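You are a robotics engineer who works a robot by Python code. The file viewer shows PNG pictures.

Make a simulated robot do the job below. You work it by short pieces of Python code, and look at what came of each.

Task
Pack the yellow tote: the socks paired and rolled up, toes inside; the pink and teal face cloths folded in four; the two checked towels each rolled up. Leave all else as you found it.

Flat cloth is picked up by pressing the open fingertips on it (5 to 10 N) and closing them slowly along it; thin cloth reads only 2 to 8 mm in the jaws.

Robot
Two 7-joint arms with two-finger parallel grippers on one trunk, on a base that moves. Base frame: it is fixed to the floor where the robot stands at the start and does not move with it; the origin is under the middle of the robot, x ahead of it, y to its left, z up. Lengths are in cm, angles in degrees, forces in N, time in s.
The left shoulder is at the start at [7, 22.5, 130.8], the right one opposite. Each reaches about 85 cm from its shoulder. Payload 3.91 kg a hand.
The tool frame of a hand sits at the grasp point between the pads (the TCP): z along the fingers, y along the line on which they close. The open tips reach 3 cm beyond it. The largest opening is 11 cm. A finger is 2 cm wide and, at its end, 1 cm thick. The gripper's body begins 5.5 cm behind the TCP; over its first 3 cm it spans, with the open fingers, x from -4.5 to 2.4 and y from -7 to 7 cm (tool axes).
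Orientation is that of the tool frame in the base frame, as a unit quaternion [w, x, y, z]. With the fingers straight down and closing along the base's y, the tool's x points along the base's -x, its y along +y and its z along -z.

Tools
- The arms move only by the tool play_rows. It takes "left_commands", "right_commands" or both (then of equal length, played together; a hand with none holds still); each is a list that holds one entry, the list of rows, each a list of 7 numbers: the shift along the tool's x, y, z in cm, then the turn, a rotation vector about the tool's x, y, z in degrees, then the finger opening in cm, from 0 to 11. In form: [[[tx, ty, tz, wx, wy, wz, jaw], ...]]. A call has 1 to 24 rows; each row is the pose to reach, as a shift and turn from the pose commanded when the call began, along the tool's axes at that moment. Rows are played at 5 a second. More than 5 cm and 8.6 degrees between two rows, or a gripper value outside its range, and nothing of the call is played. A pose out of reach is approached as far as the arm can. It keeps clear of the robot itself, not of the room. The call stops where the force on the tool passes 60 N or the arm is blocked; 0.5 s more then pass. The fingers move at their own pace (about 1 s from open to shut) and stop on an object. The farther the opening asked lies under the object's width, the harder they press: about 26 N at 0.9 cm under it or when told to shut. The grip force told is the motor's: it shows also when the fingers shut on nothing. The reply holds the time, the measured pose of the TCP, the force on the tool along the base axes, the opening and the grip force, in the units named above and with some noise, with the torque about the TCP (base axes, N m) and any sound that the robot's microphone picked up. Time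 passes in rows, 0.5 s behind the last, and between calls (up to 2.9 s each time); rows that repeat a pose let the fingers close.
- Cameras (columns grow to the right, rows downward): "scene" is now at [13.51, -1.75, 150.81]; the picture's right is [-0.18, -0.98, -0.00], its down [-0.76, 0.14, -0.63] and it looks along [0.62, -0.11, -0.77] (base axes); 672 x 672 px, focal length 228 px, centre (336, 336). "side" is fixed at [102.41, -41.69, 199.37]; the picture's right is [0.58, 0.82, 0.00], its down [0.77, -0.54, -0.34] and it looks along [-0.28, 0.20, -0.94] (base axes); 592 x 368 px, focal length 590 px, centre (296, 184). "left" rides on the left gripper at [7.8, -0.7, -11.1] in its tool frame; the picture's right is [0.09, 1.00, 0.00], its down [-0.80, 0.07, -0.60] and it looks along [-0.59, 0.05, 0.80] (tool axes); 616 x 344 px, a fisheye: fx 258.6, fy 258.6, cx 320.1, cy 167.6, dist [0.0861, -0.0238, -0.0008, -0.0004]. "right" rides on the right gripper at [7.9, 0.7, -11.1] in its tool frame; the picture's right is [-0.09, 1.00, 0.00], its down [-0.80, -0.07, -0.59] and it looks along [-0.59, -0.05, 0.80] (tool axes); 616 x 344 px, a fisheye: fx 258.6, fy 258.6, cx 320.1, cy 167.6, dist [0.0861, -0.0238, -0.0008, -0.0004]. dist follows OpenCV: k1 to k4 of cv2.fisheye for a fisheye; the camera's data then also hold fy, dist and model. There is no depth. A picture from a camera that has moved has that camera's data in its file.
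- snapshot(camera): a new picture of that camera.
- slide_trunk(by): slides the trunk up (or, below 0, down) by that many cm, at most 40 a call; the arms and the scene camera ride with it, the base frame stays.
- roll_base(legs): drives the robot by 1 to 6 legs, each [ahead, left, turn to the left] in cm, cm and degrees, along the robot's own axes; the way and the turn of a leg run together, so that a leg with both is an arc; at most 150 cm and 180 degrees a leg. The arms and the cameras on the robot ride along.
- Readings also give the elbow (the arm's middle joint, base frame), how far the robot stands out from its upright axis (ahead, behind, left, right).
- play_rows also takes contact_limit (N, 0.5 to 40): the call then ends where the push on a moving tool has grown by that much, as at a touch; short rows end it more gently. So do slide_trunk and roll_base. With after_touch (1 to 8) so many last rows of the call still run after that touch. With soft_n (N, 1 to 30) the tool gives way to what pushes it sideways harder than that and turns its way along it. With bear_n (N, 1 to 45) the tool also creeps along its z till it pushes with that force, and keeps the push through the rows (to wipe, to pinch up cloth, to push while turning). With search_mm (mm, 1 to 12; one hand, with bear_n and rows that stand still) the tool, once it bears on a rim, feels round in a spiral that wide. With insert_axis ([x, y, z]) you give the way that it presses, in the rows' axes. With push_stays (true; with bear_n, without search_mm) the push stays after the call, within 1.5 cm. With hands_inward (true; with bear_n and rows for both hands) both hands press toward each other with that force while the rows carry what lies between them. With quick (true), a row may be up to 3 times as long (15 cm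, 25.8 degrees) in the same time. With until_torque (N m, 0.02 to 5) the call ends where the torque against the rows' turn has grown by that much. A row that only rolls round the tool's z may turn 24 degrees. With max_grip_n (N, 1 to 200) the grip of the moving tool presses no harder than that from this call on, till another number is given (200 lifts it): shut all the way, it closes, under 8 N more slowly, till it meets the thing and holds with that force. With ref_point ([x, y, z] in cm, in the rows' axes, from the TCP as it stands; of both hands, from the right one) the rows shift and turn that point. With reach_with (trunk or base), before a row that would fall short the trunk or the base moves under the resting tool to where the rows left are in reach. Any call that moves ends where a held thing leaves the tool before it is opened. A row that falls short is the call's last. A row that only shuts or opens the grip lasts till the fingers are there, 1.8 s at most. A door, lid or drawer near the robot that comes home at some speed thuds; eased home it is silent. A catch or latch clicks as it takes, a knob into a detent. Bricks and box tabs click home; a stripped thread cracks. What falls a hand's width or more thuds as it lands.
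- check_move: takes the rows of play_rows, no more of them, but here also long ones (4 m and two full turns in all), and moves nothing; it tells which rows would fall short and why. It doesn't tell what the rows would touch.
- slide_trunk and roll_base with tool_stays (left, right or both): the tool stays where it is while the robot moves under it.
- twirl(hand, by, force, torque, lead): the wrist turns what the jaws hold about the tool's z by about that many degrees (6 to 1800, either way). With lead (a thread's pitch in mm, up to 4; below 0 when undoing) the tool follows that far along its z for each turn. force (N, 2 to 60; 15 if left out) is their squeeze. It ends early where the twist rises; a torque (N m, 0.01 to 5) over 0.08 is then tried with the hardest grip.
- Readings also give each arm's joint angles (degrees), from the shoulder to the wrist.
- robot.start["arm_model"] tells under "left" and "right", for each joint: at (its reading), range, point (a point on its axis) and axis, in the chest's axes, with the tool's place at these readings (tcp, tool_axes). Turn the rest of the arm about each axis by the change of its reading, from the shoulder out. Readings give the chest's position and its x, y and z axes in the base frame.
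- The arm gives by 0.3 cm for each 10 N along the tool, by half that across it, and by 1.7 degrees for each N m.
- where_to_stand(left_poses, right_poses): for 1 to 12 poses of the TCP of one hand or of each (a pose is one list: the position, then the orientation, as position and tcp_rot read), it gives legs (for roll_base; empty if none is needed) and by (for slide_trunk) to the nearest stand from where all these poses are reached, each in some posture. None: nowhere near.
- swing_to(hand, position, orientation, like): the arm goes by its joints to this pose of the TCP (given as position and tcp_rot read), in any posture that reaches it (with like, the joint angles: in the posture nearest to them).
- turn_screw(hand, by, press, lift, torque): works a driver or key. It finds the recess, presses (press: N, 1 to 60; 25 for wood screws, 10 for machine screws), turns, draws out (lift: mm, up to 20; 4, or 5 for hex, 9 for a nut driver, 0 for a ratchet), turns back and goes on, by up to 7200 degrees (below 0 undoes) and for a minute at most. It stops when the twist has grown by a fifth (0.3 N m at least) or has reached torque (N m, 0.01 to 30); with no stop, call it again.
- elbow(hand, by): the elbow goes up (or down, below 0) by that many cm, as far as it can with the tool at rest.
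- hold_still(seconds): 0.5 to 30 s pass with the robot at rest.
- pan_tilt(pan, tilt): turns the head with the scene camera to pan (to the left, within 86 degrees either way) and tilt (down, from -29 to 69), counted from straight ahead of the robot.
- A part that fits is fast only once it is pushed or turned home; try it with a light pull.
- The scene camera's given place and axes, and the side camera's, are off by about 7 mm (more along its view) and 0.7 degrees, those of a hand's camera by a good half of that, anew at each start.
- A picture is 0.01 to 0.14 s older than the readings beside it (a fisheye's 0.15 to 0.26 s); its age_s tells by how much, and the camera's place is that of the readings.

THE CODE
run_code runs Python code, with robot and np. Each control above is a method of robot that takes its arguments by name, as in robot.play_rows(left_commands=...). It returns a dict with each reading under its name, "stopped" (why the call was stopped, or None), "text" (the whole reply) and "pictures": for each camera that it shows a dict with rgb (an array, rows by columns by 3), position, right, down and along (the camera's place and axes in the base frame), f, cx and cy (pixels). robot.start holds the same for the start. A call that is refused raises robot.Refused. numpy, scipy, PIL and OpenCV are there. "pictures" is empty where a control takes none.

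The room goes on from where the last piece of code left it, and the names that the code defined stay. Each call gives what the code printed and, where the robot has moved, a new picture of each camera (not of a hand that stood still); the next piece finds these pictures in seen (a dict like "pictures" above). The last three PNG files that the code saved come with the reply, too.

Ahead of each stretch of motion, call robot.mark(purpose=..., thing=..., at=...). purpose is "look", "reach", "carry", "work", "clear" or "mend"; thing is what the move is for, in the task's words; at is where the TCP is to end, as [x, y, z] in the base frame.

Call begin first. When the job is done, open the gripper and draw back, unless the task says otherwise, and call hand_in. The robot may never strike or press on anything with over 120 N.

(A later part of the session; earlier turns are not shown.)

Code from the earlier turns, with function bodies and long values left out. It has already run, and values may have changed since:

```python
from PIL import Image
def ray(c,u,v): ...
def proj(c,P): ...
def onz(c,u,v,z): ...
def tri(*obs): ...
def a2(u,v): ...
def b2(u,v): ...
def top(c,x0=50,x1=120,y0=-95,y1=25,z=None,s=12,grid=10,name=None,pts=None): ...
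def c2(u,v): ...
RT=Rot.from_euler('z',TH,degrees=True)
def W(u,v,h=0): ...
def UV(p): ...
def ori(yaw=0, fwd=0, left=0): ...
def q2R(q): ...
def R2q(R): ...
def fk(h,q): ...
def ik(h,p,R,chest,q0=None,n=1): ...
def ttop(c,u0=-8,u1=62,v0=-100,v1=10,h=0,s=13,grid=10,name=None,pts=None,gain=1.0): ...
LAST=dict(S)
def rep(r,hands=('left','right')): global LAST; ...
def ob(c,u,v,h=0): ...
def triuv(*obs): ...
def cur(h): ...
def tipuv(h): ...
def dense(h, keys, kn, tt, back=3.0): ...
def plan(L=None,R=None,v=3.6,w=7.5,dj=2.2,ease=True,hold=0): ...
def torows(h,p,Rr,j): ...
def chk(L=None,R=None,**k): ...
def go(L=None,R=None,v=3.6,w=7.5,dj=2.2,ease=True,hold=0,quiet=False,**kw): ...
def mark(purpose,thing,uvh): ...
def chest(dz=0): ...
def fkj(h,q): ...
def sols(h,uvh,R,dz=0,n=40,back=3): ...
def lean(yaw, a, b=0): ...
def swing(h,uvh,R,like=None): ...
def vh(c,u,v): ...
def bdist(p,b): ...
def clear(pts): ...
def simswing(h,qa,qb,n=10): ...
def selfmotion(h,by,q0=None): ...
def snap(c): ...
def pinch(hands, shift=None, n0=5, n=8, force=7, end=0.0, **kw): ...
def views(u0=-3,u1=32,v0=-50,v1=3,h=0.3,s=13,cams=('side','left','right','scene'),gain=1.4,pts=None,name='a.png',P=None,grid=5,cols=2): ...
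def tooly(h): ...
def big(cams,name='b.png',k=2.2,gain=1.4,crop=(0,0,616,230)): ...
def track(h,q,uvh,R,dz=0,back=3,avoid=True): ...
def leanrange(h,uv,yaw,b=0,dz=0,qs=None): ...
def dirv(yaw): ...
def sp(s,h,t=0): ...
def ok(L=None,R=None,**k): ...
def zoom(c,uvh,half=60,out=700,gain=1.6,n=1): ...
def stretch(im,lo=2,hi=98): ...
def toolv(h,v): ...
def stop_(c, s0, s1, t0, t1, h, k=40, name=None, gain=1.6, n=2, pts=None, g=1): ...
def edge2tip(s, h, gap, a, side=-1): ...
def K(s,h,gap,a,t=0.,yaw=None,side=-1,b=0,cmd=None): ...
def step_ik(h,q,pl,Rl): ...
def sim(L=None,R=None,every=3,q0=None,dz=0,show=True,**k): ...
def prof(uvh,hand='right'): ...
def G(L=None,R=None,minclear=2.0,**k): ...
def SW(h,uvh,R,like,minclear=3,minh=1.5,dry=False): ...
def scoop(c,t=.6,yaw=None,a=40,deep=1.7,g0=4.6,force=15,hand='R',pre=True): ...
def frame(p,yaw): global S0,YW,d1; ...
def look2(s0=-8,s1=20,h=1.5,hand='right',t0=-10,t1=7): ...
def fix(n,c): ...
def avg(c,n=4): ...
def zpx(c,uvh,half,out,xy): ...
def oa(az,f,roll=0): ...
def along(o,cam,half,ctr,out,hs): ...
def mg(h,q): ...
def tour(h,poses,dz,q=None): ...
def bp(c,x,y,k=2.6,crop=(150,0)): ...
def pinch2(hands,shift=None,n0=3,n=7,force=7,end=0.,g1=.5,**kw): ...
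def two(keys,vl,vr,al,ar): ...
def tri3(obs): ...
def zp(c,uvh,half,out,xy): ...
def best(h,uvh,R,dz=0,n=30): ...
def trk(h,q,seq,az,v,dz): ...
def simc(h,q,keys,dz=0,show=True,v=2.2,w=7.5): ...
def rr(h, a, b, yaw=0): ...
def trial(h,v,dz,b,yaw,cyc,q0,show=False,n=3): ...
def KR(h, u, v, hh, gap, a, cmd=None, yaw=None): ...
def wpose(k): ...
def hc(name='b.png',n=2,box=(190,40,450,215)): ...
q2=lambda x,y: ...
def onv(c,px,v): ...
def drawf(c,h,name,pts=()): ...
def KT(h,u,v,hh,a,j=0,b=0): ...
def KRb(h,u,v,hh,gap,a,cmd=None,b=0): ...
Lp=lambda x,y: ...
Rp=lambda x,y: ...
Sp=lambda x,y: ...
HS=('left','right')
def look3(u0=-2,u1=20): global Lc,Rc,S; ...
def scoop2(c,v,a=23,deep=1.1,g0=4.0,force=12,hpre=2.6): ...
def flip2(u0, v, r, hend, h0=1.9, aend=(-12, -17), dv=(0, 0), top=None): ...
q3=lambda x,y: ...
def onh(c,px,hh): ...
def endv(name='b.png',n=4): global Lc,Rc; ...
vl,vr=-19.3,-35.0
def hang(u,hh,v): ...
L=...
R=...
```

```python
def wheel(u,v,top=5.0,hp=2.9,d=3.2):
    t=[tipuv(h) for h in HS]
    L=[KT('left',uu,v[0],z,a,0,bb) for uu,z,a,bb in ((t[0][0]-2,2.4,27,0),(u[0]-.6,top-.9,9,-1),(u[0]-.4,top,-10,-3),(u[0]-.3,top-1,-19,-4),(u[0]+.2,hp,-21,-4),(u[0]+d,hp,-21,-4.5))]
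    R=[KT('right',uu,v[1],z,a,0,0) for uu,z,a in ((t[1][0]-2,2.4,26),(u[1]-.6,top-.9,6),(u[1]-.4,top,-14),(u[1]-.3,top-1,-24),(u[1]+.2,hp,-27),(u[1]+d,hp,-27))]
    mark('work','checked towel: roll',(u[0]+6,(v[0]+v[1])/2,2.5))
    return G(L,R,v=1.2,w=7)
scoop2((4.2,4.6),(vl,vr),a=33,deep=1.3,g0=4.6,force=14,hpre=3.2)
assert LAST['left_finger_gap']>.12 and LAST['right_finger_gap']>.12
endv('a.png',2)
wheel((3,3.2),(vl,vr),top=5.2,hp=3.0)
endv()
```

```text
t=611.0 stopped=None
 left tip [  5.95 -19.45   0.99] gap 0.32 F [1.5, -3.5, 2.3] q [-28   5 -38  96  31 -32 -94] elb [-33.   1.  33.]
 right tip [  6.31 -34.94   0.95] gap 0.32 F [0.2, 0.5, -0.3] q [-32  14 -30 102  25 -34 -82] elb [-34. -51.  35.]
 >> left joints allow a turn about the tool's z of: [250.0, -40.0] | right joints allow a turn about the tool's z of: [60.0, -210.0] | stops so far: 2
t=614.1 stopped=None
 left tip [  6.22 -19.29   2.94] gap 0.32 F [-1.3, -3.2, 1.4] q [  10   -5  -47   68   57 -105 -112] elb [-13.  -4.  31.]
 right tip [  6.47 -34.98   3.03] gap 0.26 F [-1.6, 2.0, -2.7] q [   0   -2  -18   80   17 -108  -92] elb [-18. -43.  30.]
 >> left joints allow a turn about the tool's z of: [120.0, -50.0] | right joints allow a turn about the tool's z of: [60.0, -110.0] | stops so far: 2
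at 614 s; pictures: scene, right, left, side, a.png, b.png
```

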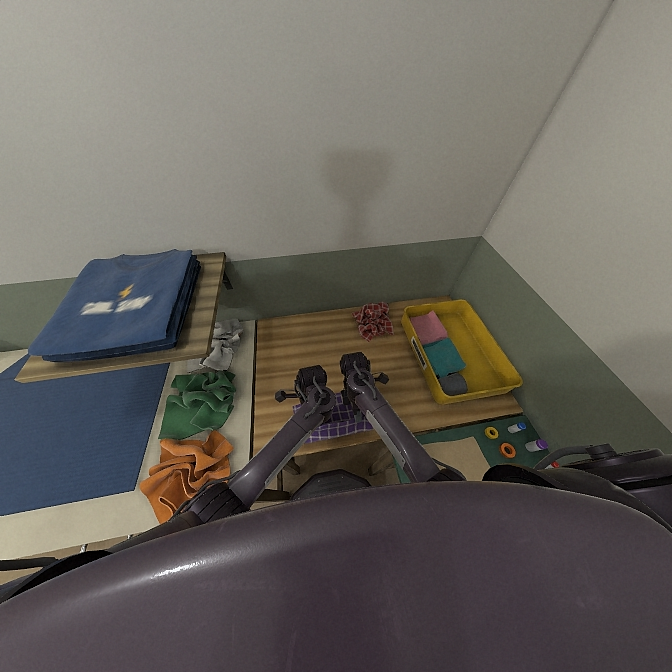

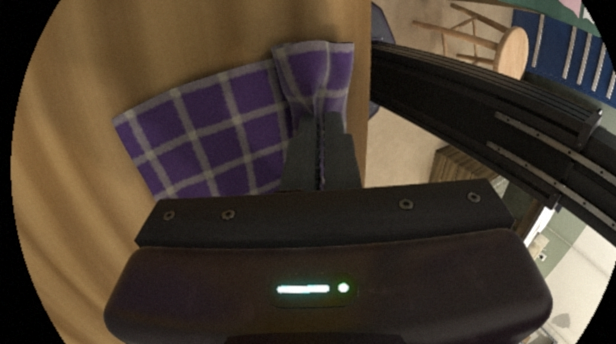

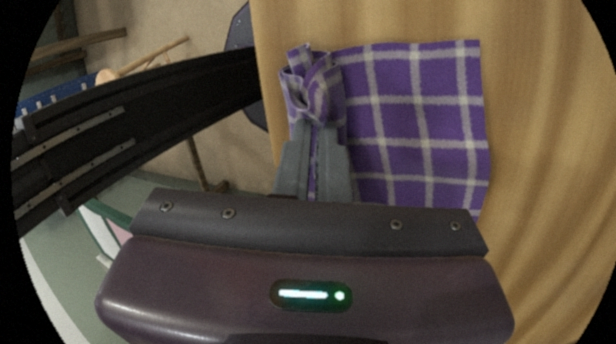

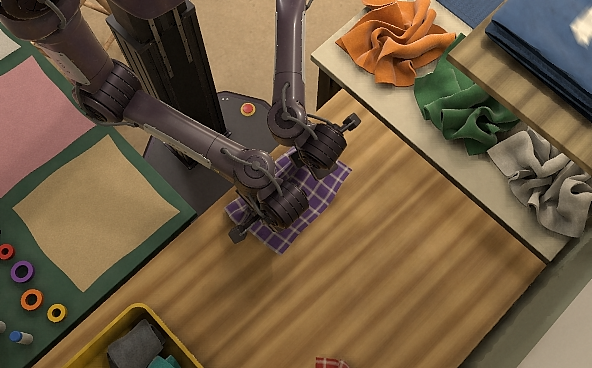

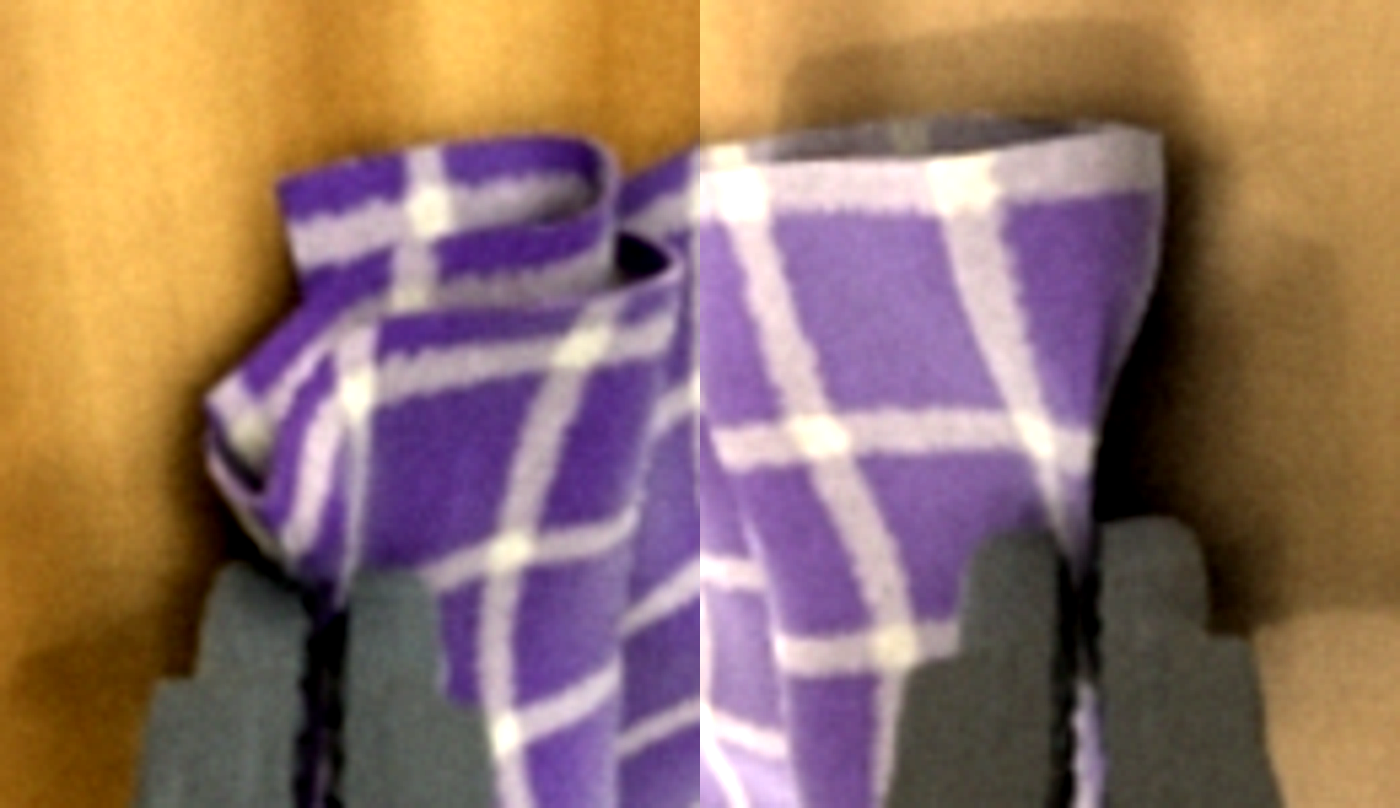

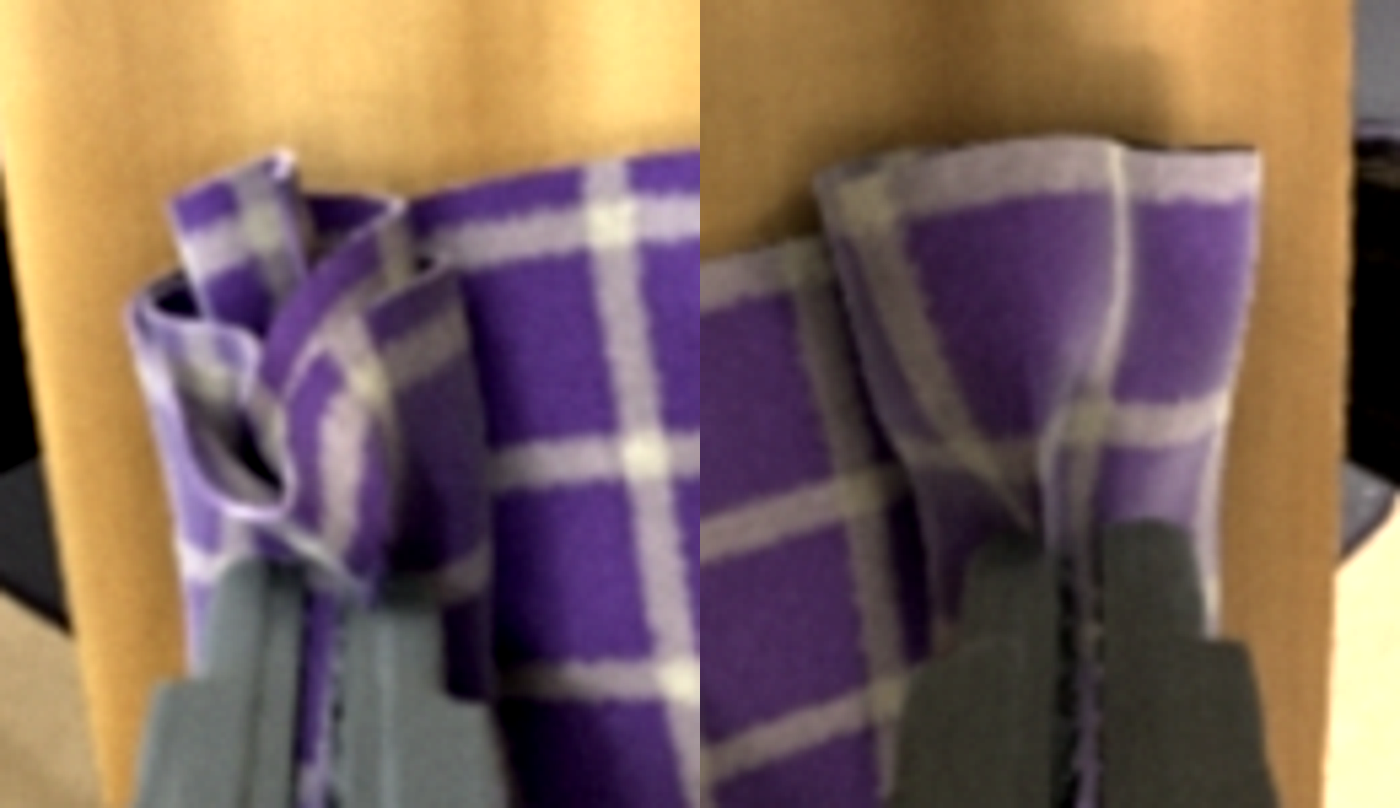

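```python
def finish(ul,ur,back=(1.6,1.6),hh=2.3,look=True):
    L=[KRb('left',ul-1.2,vl,hh+.55,.3,-19,0,-4),KRb('left',ul,vl,hh,.3,-16,0,-3.5),KRb('left',ul+.1,vl,hh,1.9,-11,None,-3),KRb('left',ul+.8,vl,hh,2.6,-4,None,-2),KRb('left',ul,vl,5.8,3.4,5,None,-1),KRb('left',back[0],vl,5.5,4.2,24)]
    R=[KRb('right',ur-1.2,vr,hh+.55,.3,-25,0),KRb('right',ur,vr,hh,.3,-21,0),KRb('right',ur+.1,vr,hh,1.9,-14),KRb('right',ur+.8,vr,hh,2.6,-5),KRb('right',ur,vr,5.8,3.4,5),KRb('right',back[1],vr,5.5,4.2,24)]
    G(L[:2],R[:2],v=.9,dj=.8,quiet=True,ease=False)
    if look: endv('c.png',2)
    G(L[2:4],R[2:4],v=.9,dj=.8,quiet=True,ease=False)
    return G(L[4:],R[4:],v=2.2)
finish(9.2,9.7,hh=2.5)
look3(-2,22)
```

```text
t=620.1 stopped=None
 left tip [  3.63 -19.58   6.36] gap 4.15 F [0.4, -2.4, -0.4] q [ -31    2  -40  108   44  -50 -110] elb [-34.  -0.  34.]
 right tip [  3.64 -34.95   6.2 ] gap 4.15 F [-1.8, -0.3, 1.0] q [-34  17 -33 116  33 -54 -89] elb [-35. -53.  35.]
 >> left joints allow a turn about the tool's z of: [270.0, -20.0] | right joints allow a turn about the tool's z of: [60.0, -250.0] | stops so far: 2
at 620 s; pictures: scene, right, left, side, c.png, b.png, a.png
```

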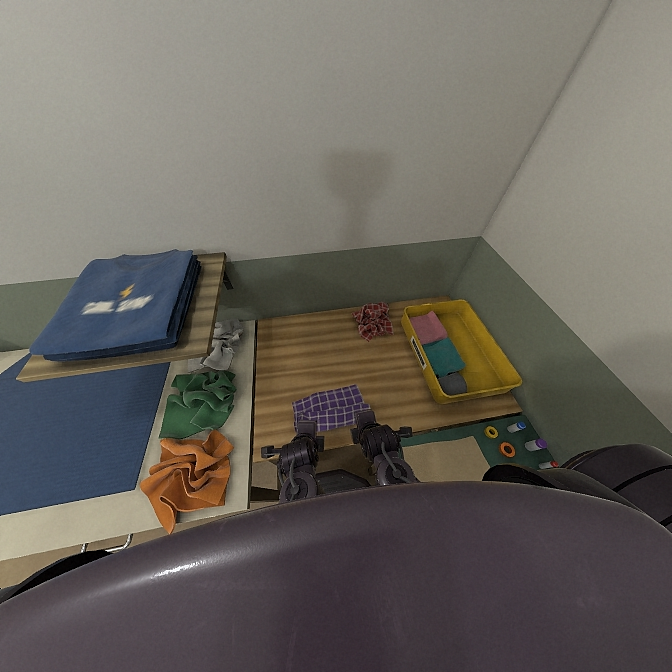

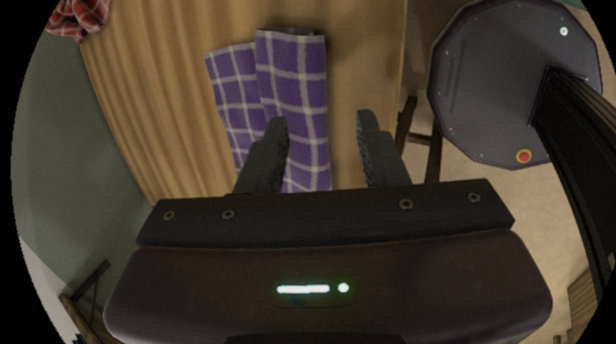

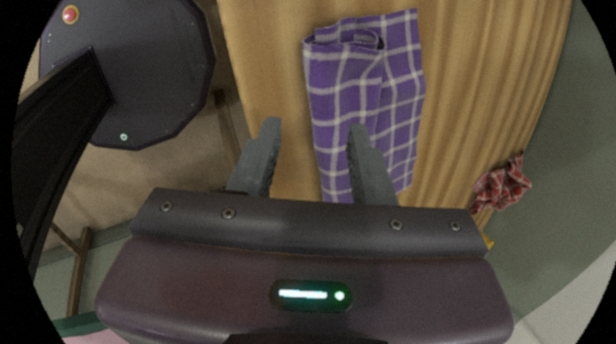

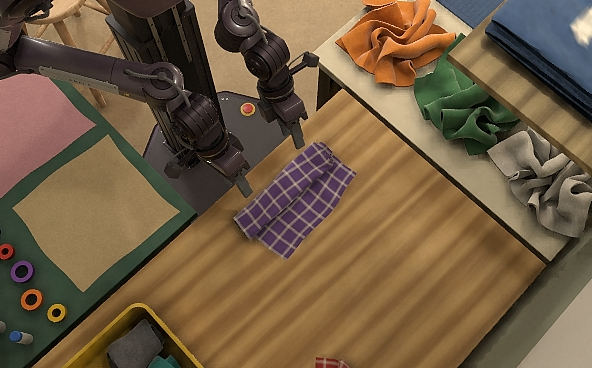

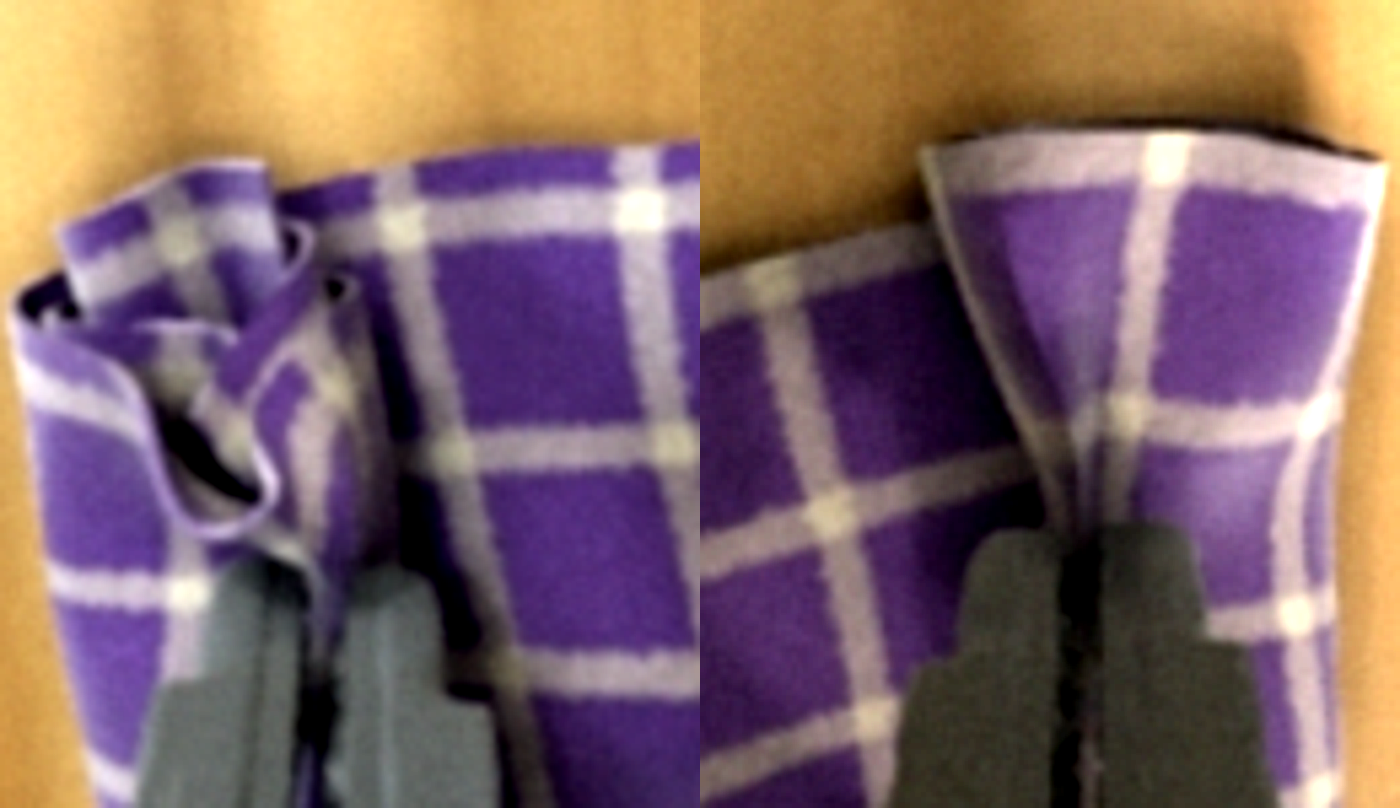

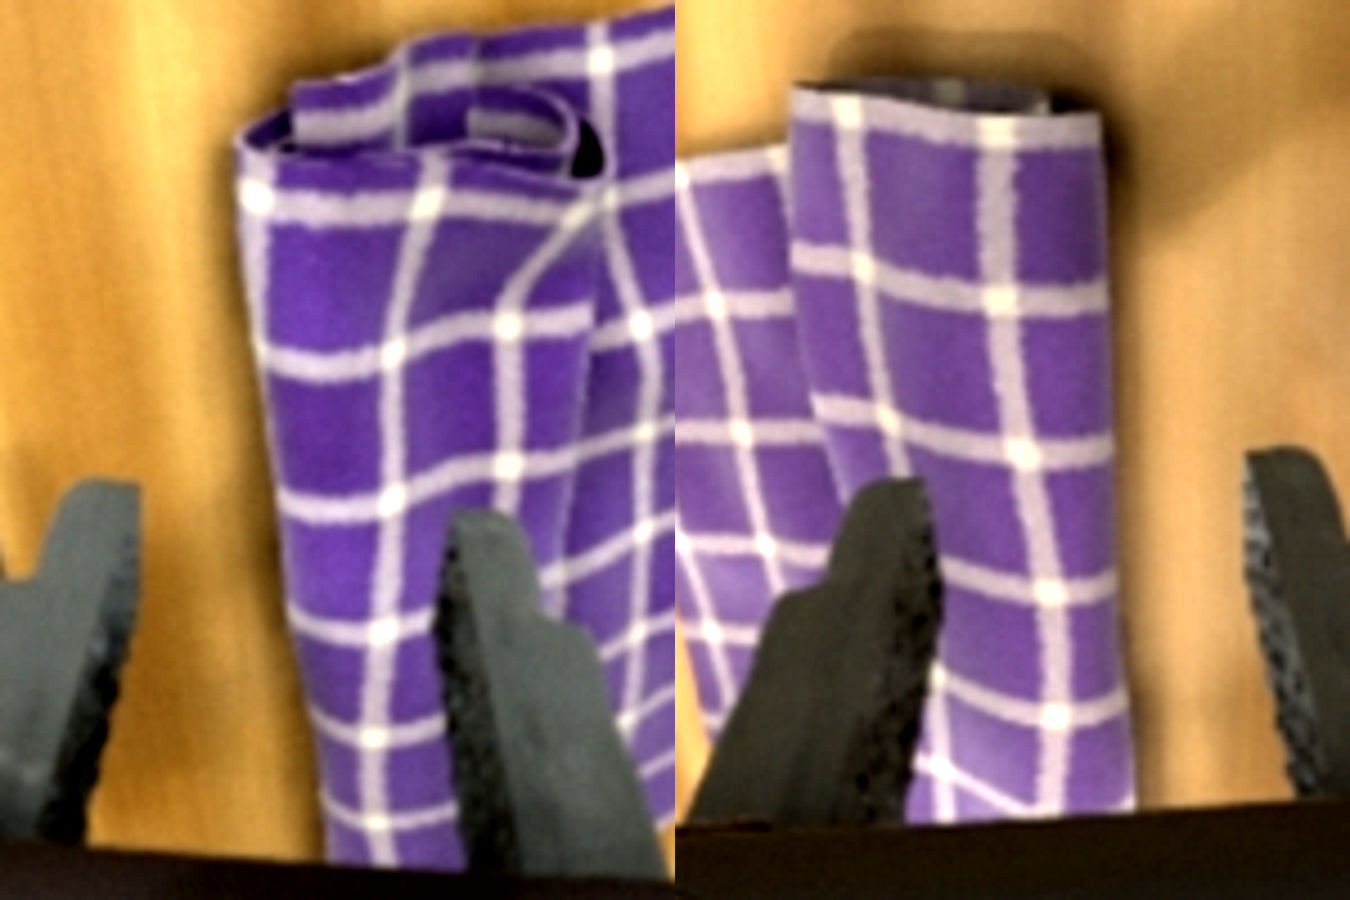

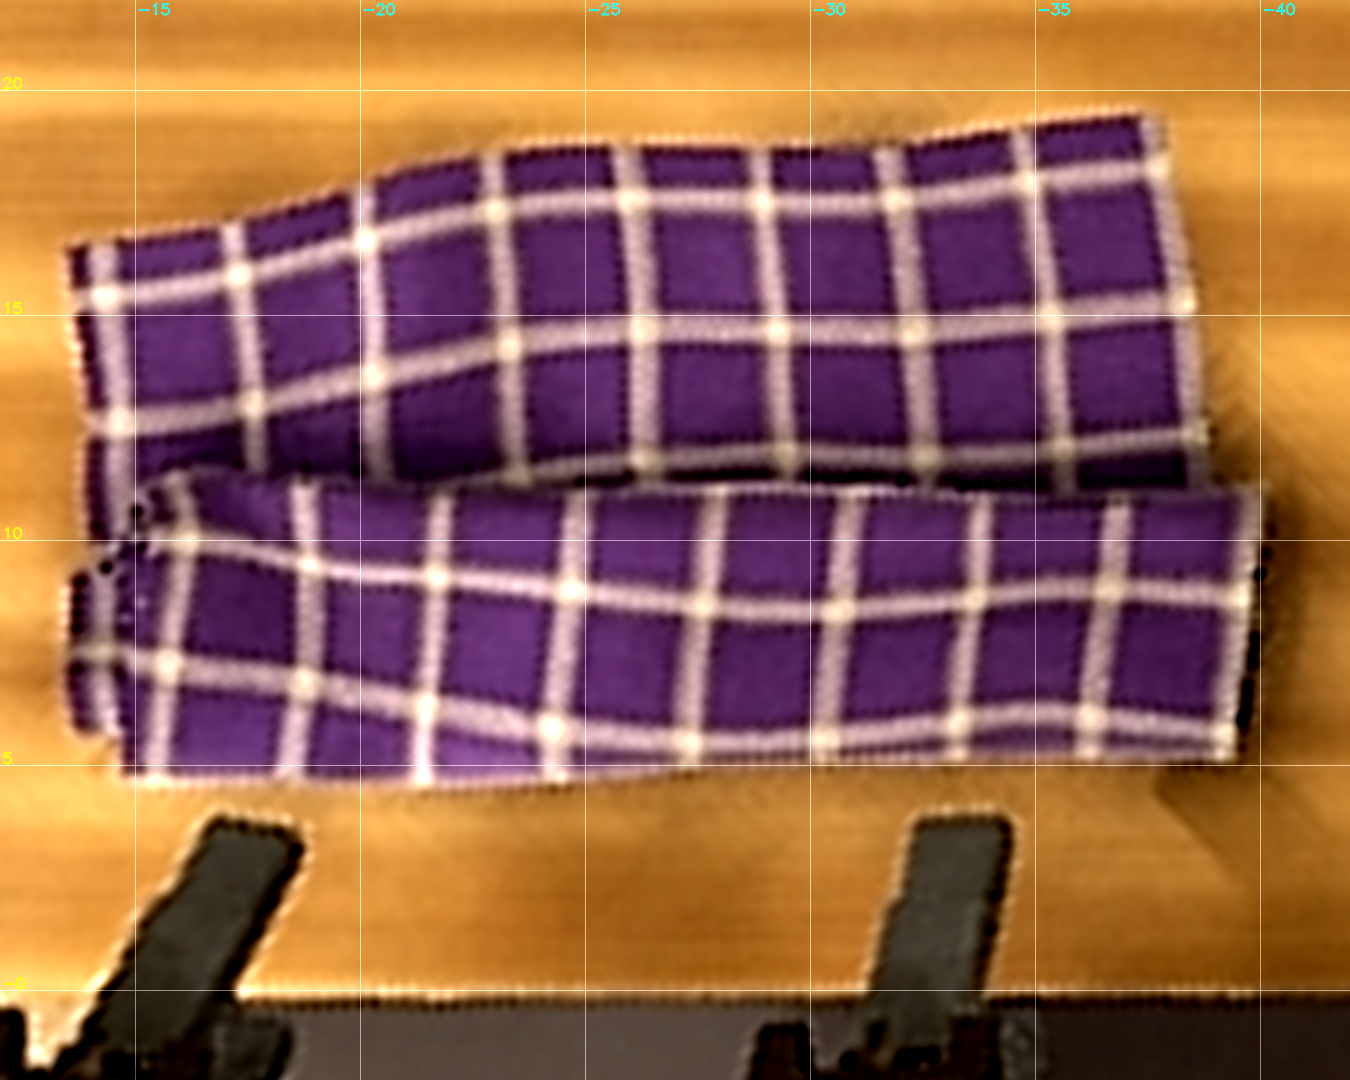

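```python
scoop2((4.9,5.4),(vl,vr),a=33,deep=1.3,g0=4.6,force=14,hpre=3.2)
assert LAST['left_finger_gap']>.12 and LAST['right_finger_gap']>.12
endv('a.png',2)
wheel((3.6,3.8),(vl,vr),top=5.3,hp=3.1)
endv()
```

```text
t=624.4 stopped=None
 left tip [  6.65 -19.3    1.01] gap 0.46 F [0.4, -3.2, 1.4] q [-29   3 -36  96  30 -32 -96] elb [-33.   0.  33.]
 right tip [  7.11 -34.99   1.05] gap 0.43 F [-0.3, 1.1, 0.7] q [-31  14 -30 102  24 -34 -81] elb [-33. -52.  34.]
 >> left joints allow a turn about the tool's z of: [250.0, -30.0] | right joints allow a turn about the tool's z of: [60.0, -210.0] | stops so far: 2
t=627.7 stopped=None
 left tip [  6.79 -19.32   3.08] gap 0.41 F [0.0, 0.1, 0.4] q [  11   -5  -46   68   55 -105 -112] elb [-13.  -4.  31.]
 right tip [  7.01 -34.99   3.08] gap 0.38 F [-1.7, -1.0, -0.7] q [   1   -2  -17   79   15 -108  -91] elb [-17. -43.  30.]
 >> left joints allow a turn about the tool's z of: [120.0, -40.0] | right joints allow a turn about the tool's z of: [60.0, -110.0] | stops so far: 2
at 628 s; pictures: scene, right, left, side, a.png, b.png
```

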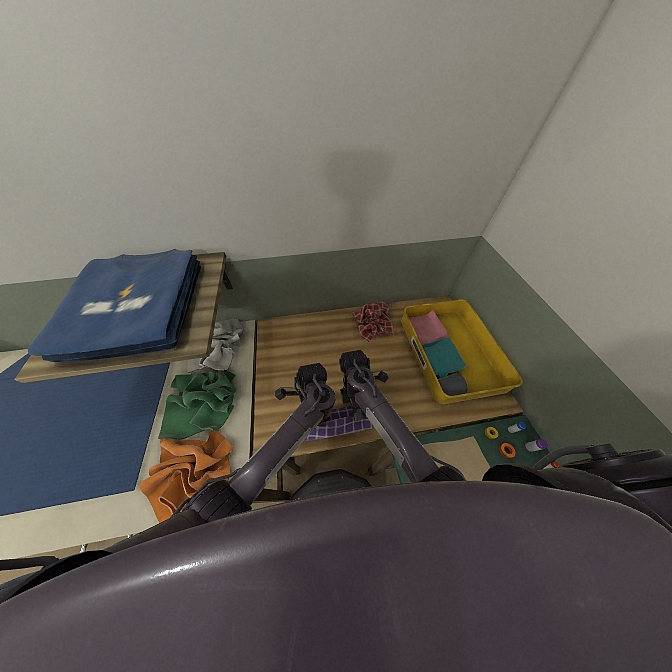

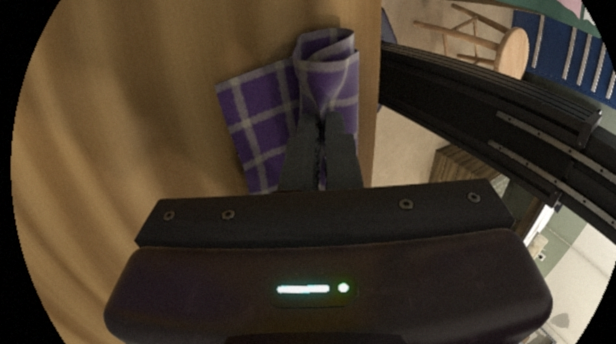

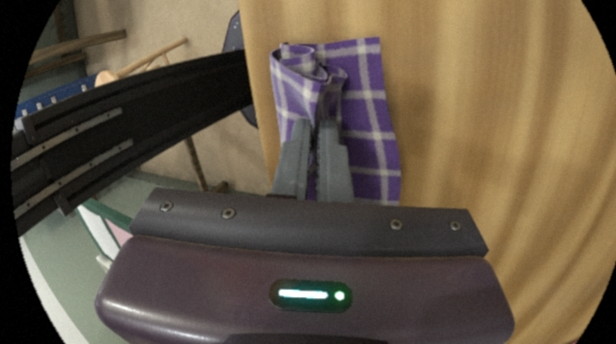

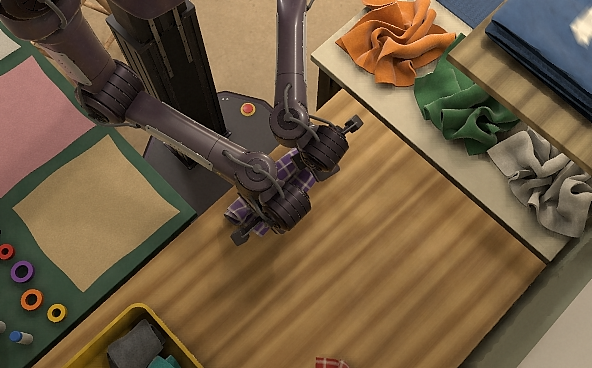

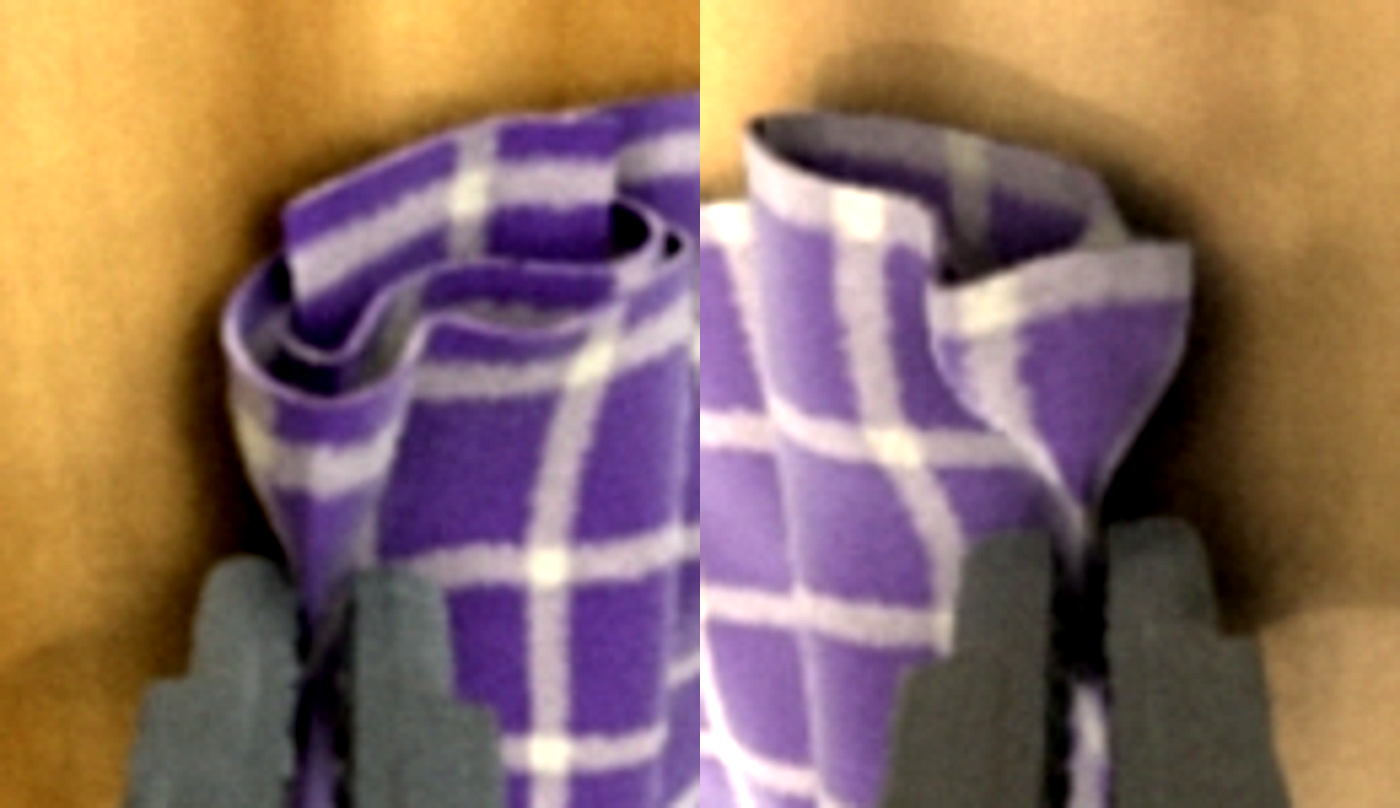

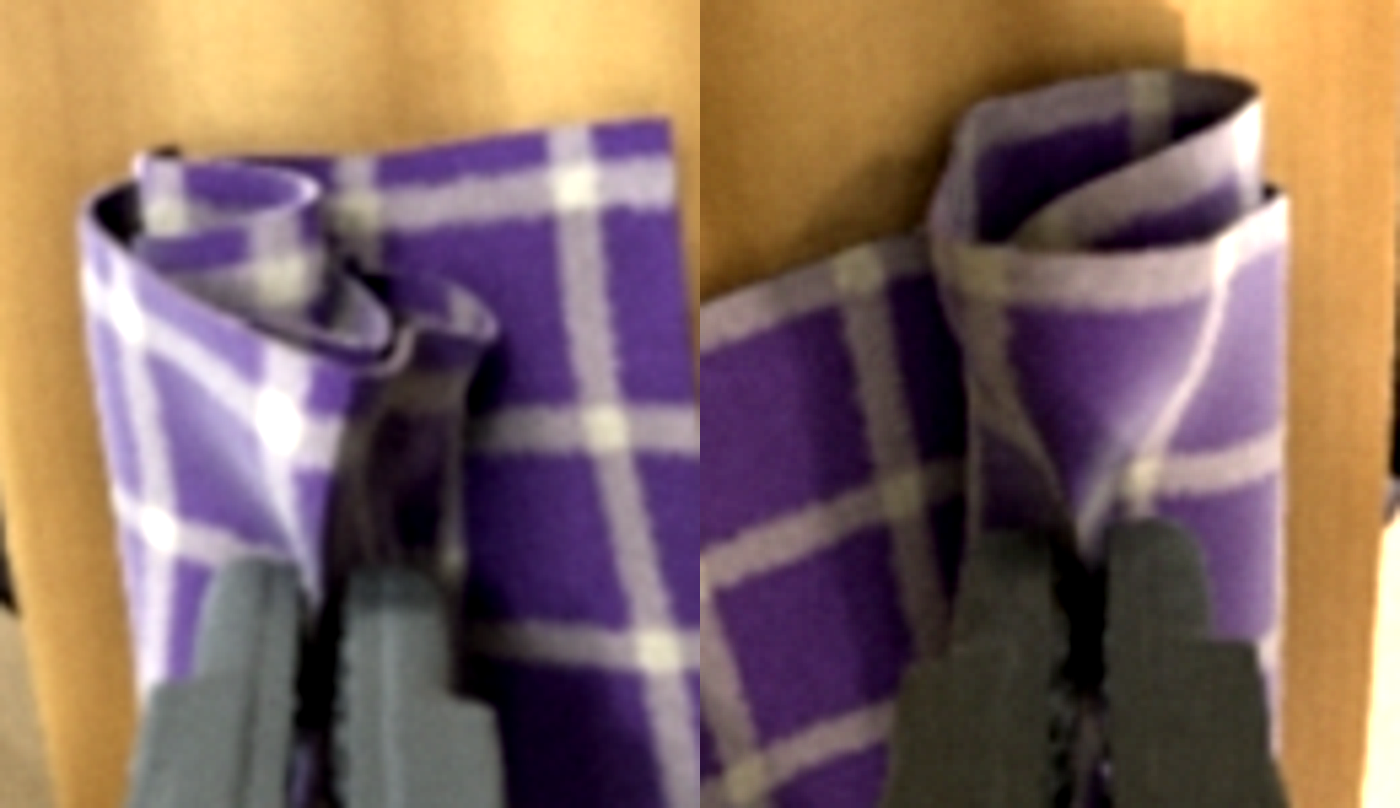

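```python
ul,ur,hh=9.7,10.3,2.6
L=[KRb('left',ul-1.2,vl,hh+.55,.3,-19,0,-4),KRb('left',ul,vl,hh,.3,-16,0,-3.5),KRb('left',ul+.1,vl,hh,1.9,-11,None,-3),KRb('left',ul+.8,vl,hh,2.6,-4,None,-2),KRb('left',ul,-18,6,3.4,5,None,-1),KRb('left',6,-9,9,3.8,18)]
R=[KRb('right',ur-1.2,vr,hh+.55,.3,-25,0),KRb('right',ur,vr,hh,.3,-21,0),KRb('right',ur+.1,vr,hh,1.9,-14),KRb('right',ur+.8,vr,hh,2.6,-5),KRb('right',ur-1,vr+1,6,4.5,3),KRb('right',4,-28,7,9,8)]
G(L[:4],R[:4],v=.9,dj=.8,quiet=True,ease=False)
mark('reach','purple towel roll: middle',(8.5,-27,3))
G(L[4:],R[4:],v=2.4)
S=avg('side',6);Image.fromarray(stretch(ttop(S,-2,22,-44,-10,1.5,40,5))).save('a.png');hc(box=(170,0,470,200))
```

```text
t=632.5 stopped=None
 left tip [ 7.79 -9.27  9.52] gap 3.86 F [0.6, -1.6, 0.9] q [ -30   -2  -21  117   38  -67 -122] elb [-33.  -2.  34.]
 right tip [  8.47 -27.71   7.58] gap 8.96 F [-0.1, -2.4, -0.8] q [ -9  11 -41 105  24 -84 -74] elb [-23. -50.  31.]
 >> left joints allow a turn about the tool's z of: [240.0, -10.0] | right joints allow a turn about the tool's z of: [120.0, -270.0] | stops so far: 2
at 633 s; pictures: scene, right, left, side, a.png, b.png
```

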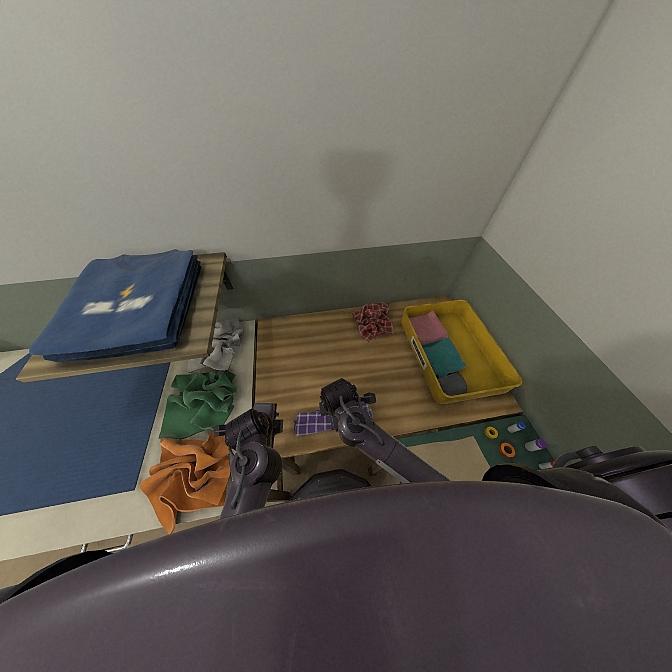

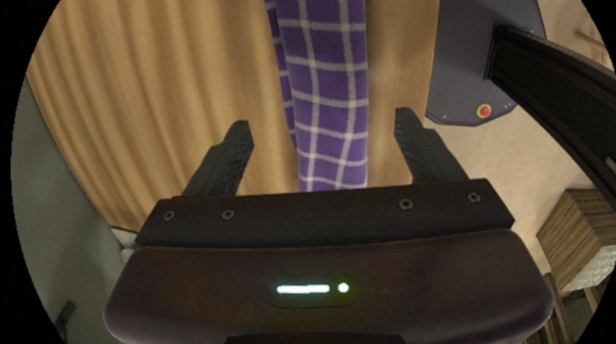

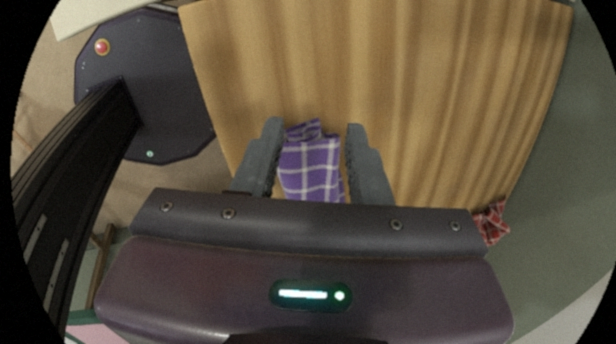

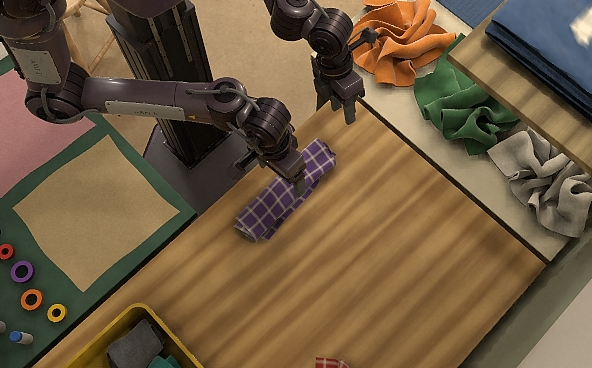

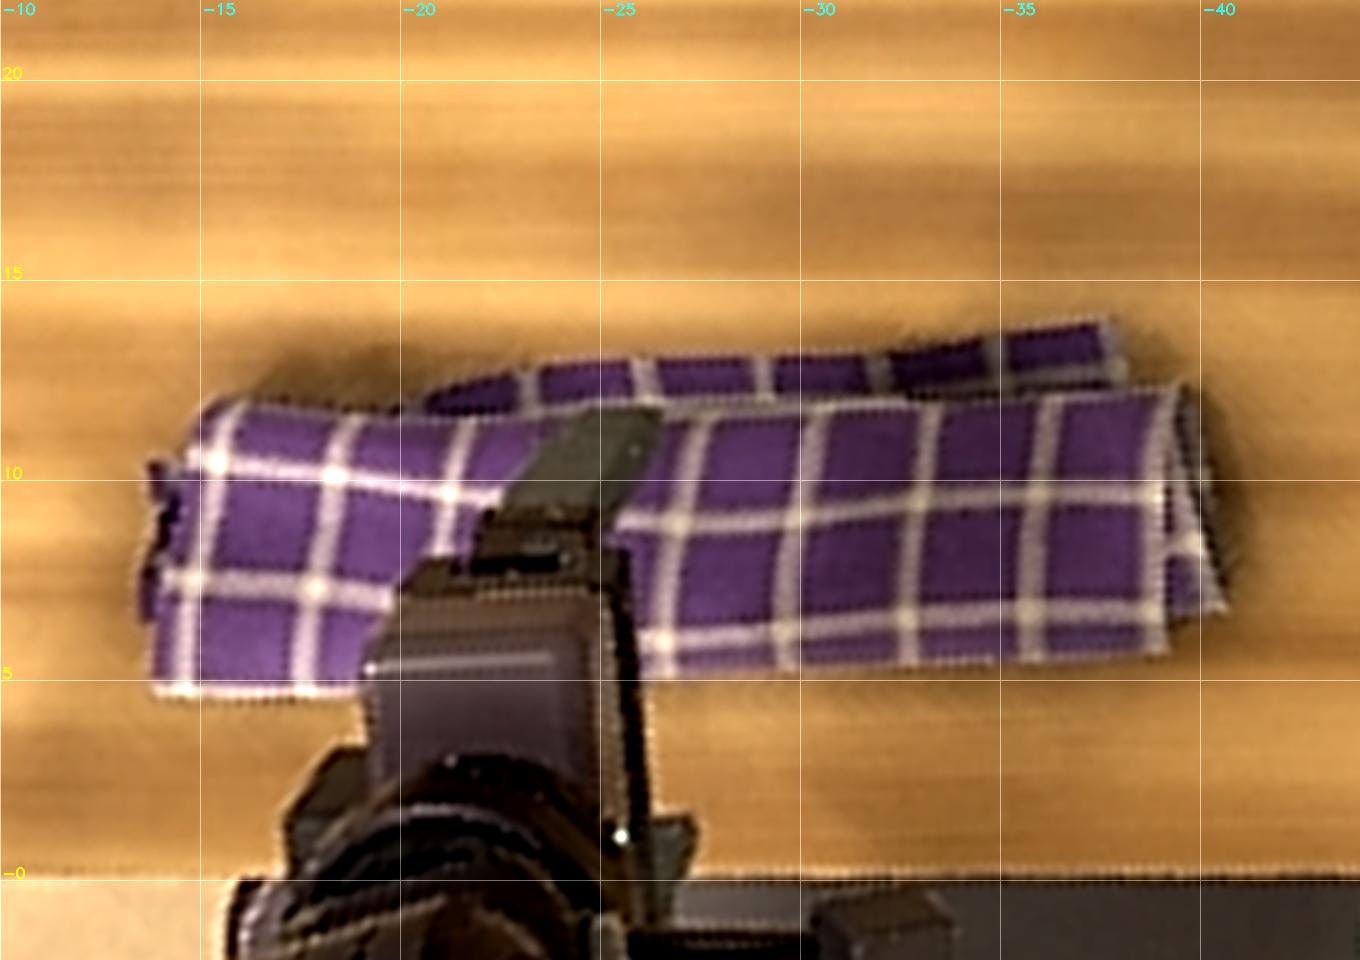

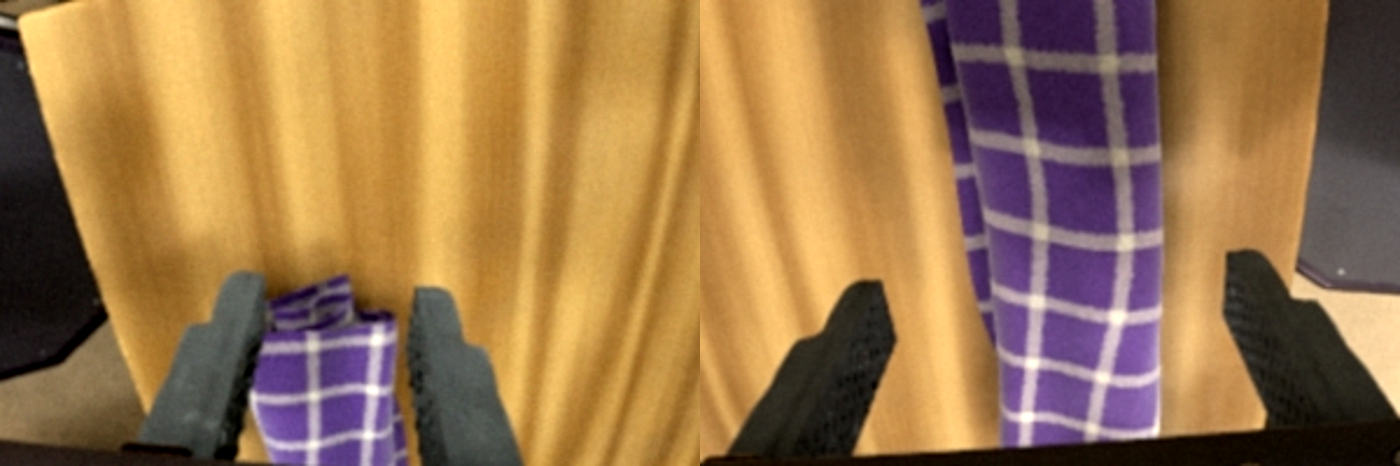

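```python
C=avg('scene',6);Image.fromarray(stretch(ttop(C,0,56,-98,-56,2,18,5))).save('a.png')
def simk(h,keys,q=None,dz=0,show=True):
    t=tipuv(h);return simc(h,LAST[h+'_joint angles'] if q is None else q,[(tuple(t),cur(h)[1])]+keys,dz,show,v=3,w=7.5)
keys=[((8.9,-27,.3),ori(93,0)),((10,-30,9),ori(85,8)),((18,-50,15),ori(50,10,-5)),((26,-75,15),ori(10,10,-15)),((27,-86,12),ori(0,5,-20)),((27,-87.3,1.5),ori(0,3,-20))]
q,i=simk('right',keys);print(i)
print(LAST['chest position'])
```

```text
[  8.9 -27.    0.3] [ -7   0 -32  86  18 -80 -79] e0.0 [-22. -44.  31.]
   [ 10. -30.   9.] [ -9  11 -37 106  26 -86 -73] e0.0 [-23. -49.  31.]
   [ 18. -50.  15.] [ -5   8  -6 108  32 -93 -74] e0.0 [-20. -49.  31.]
   [ 26. -75.  15.] [ 20  12  21  73  35 -79 -68] e0.0 [ -8. -52.  34.]
   [ 27. -86.  12.] [ 37  22  25  39  29 -63 -60] e0.0 [ -2. -57.  40.]
   [ 27.  -87.3   1.5] [ 42  30   6  10   0 -44 -24] e2.6 [  0. -60.  44.]
{'err': np.float64(2.6), 'margin': 7, 'maxstep': 21, 'travel': 197, 'clear': (5.5, 'tote', 4)}
[30.7, -19.96, 140.46]
at 633 s; pictures: a.png
```

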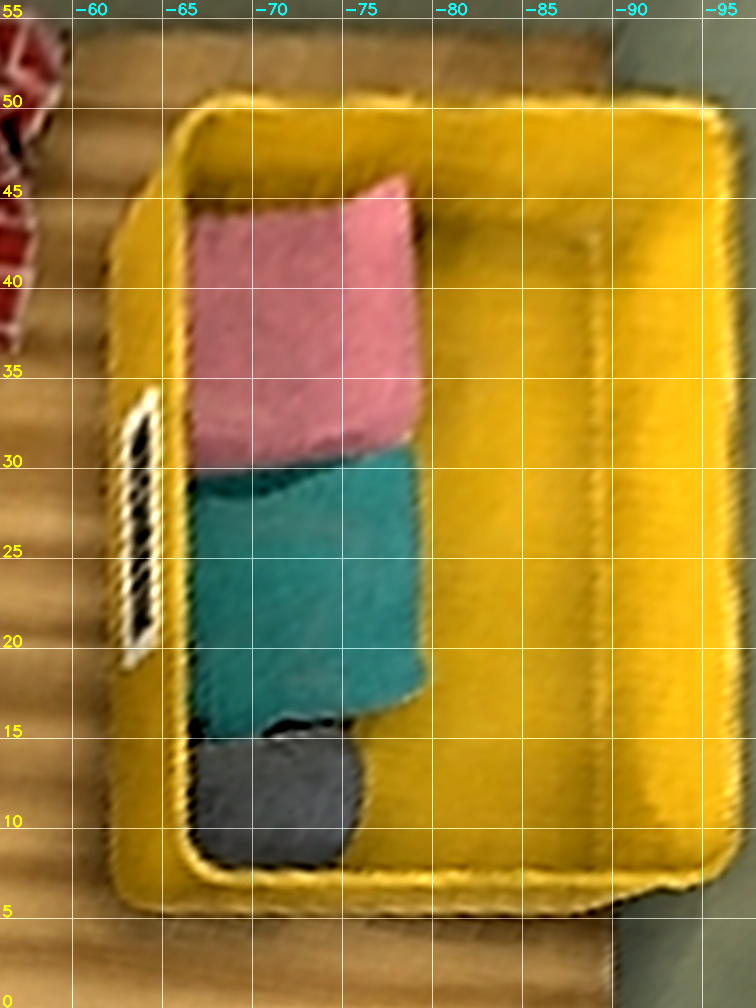

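```python
def RO(yaw,a,b): # roll axis level; yaw 0 = axis along v, -90 = along u; a = lean across the roll, b = tilt along it
    return rr('right',a,b,yaw)
for b in (8,15):
    keys=[((8.9,-27,.3),RO(3,0,b)),((10,-30,9),RO(-5,6,b)),((17,-50,15),RO(-40,12,b)),((23,-75,15),RO(-80,18,b)),((23,-86,12),RO(-90,20,b)),((23,-87.3,1.5),RO(-90,20,b))]
    q,i=simk('right',keys);print(i)
print((RT.inv()*RO(-90,20,15)).as_matrix().T.round(2))
```

```text
[  8.9 -27.    0.3] [-10  -2 -19  88 -14 -77 -61] e0.0 [-23. -43.  31.]
   [ 10. -30.   9.] [-16   1 -17 108 -12 -84 -57] e0.0 [-26. -45.  31.]
   [ 17. -50.  15.] [-10  -1   4 113  21 -88 -76] e0.0 [-23. -44.  31.]
   [ 23. -75.  15.] [ 13  11  23  82  30 -80 -65] e0.0 [-12. -51.  32.]
   [ 23. -86.  12.] [ 24  19  32  58  25 -68 -62] e0.0 [ -7. -55.  36.]
   [ 23.  -87.3   1.5] [ 37  26  33  18  15 -42 -54] e0.0 [ -3. -59.  40.]
{'err': np.float64(0.0), 'margin': 16, 'maxstep': 27, 'travel': 205, 'clear': (4.3, 'tote', 4)}
   [  8.9 -27.    0.3] [ -9  -2 -10  86 -41 -71 -43] e0.0 [-22. -44.  31.]
   [ 10. -30.   9.] [-12  -2  -3 104 -63 -77 -19] e0.0 [-24. -44.  31.]
   [ 17. -50.  15.] [ -2  -2  27 107 -84 -78   7] e0.1 [-19. -45.  30.]
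   [ 23. -75.  15.] [  4  24  27  83 -46 -69   8] e0.0 [-16. -58.  34.]
   [ 23. -86.  12.] [ 11  35  22  62 -33 -59   4] e0.0 [-13. -63.  37.]
   [ 23.  -87.3   1.5] [ 23  35   8  31 -18 -39  -6] e0.0 [ -8. -62.  39.]
{'err': np.float64(0.1), 'margin': 0, 'maxstep': 36, 'travel': 220, 'clear': (3.9, 'tote', 4)}
[[-0.97 -0.09 -0.24]
 [ 0.    0.94 -0.34]
 [ 0.26 -0.33 -0.91]]
at 633 s; pictures: none, as the robot has not moved
```

```python
Rg=RO(3,0,8)
G(R=[((8.9,-27.3,3.5),RO(3,2,7),9.4),((8.9,-27,.22),Rg,9.4)],v=2,quiet=True)
G(R=[((8.9,-27,.22),Rg,2.4),((8.9,-27,.22),Rg,0.8)],dj=1.0,hold=3,ease=False,max_grip_n=6)
print(LAST['right_grip_force'])
S=avg('side',4);Image.fromarray(stretch(ttop(S,-2,22,-44,-10,1.5,40,5))).save('a.png')
Image.fromarray(np.hstack([zoom('left',(8.5,-18,1),half=60,out=700,n=3),zoom('right',(8.9,-31,1),half=100,out=700,n=3)])).save('b.png')
```

```text
t=641.1 stopped=None
 right tip [  8.93 -27.     0.2 ] gap 1.65 F [-0.6, -0.2, 0.6] q [-12  -8 -18  88  16 -77 -92] elb [-24. -40.  31.]
 >> right joints allow a turn about the tool's z of: [0.0, -250.0] | stops so far: 2
5.0
at 641 s; pictures: scene, right, side, a.png, b.png
```

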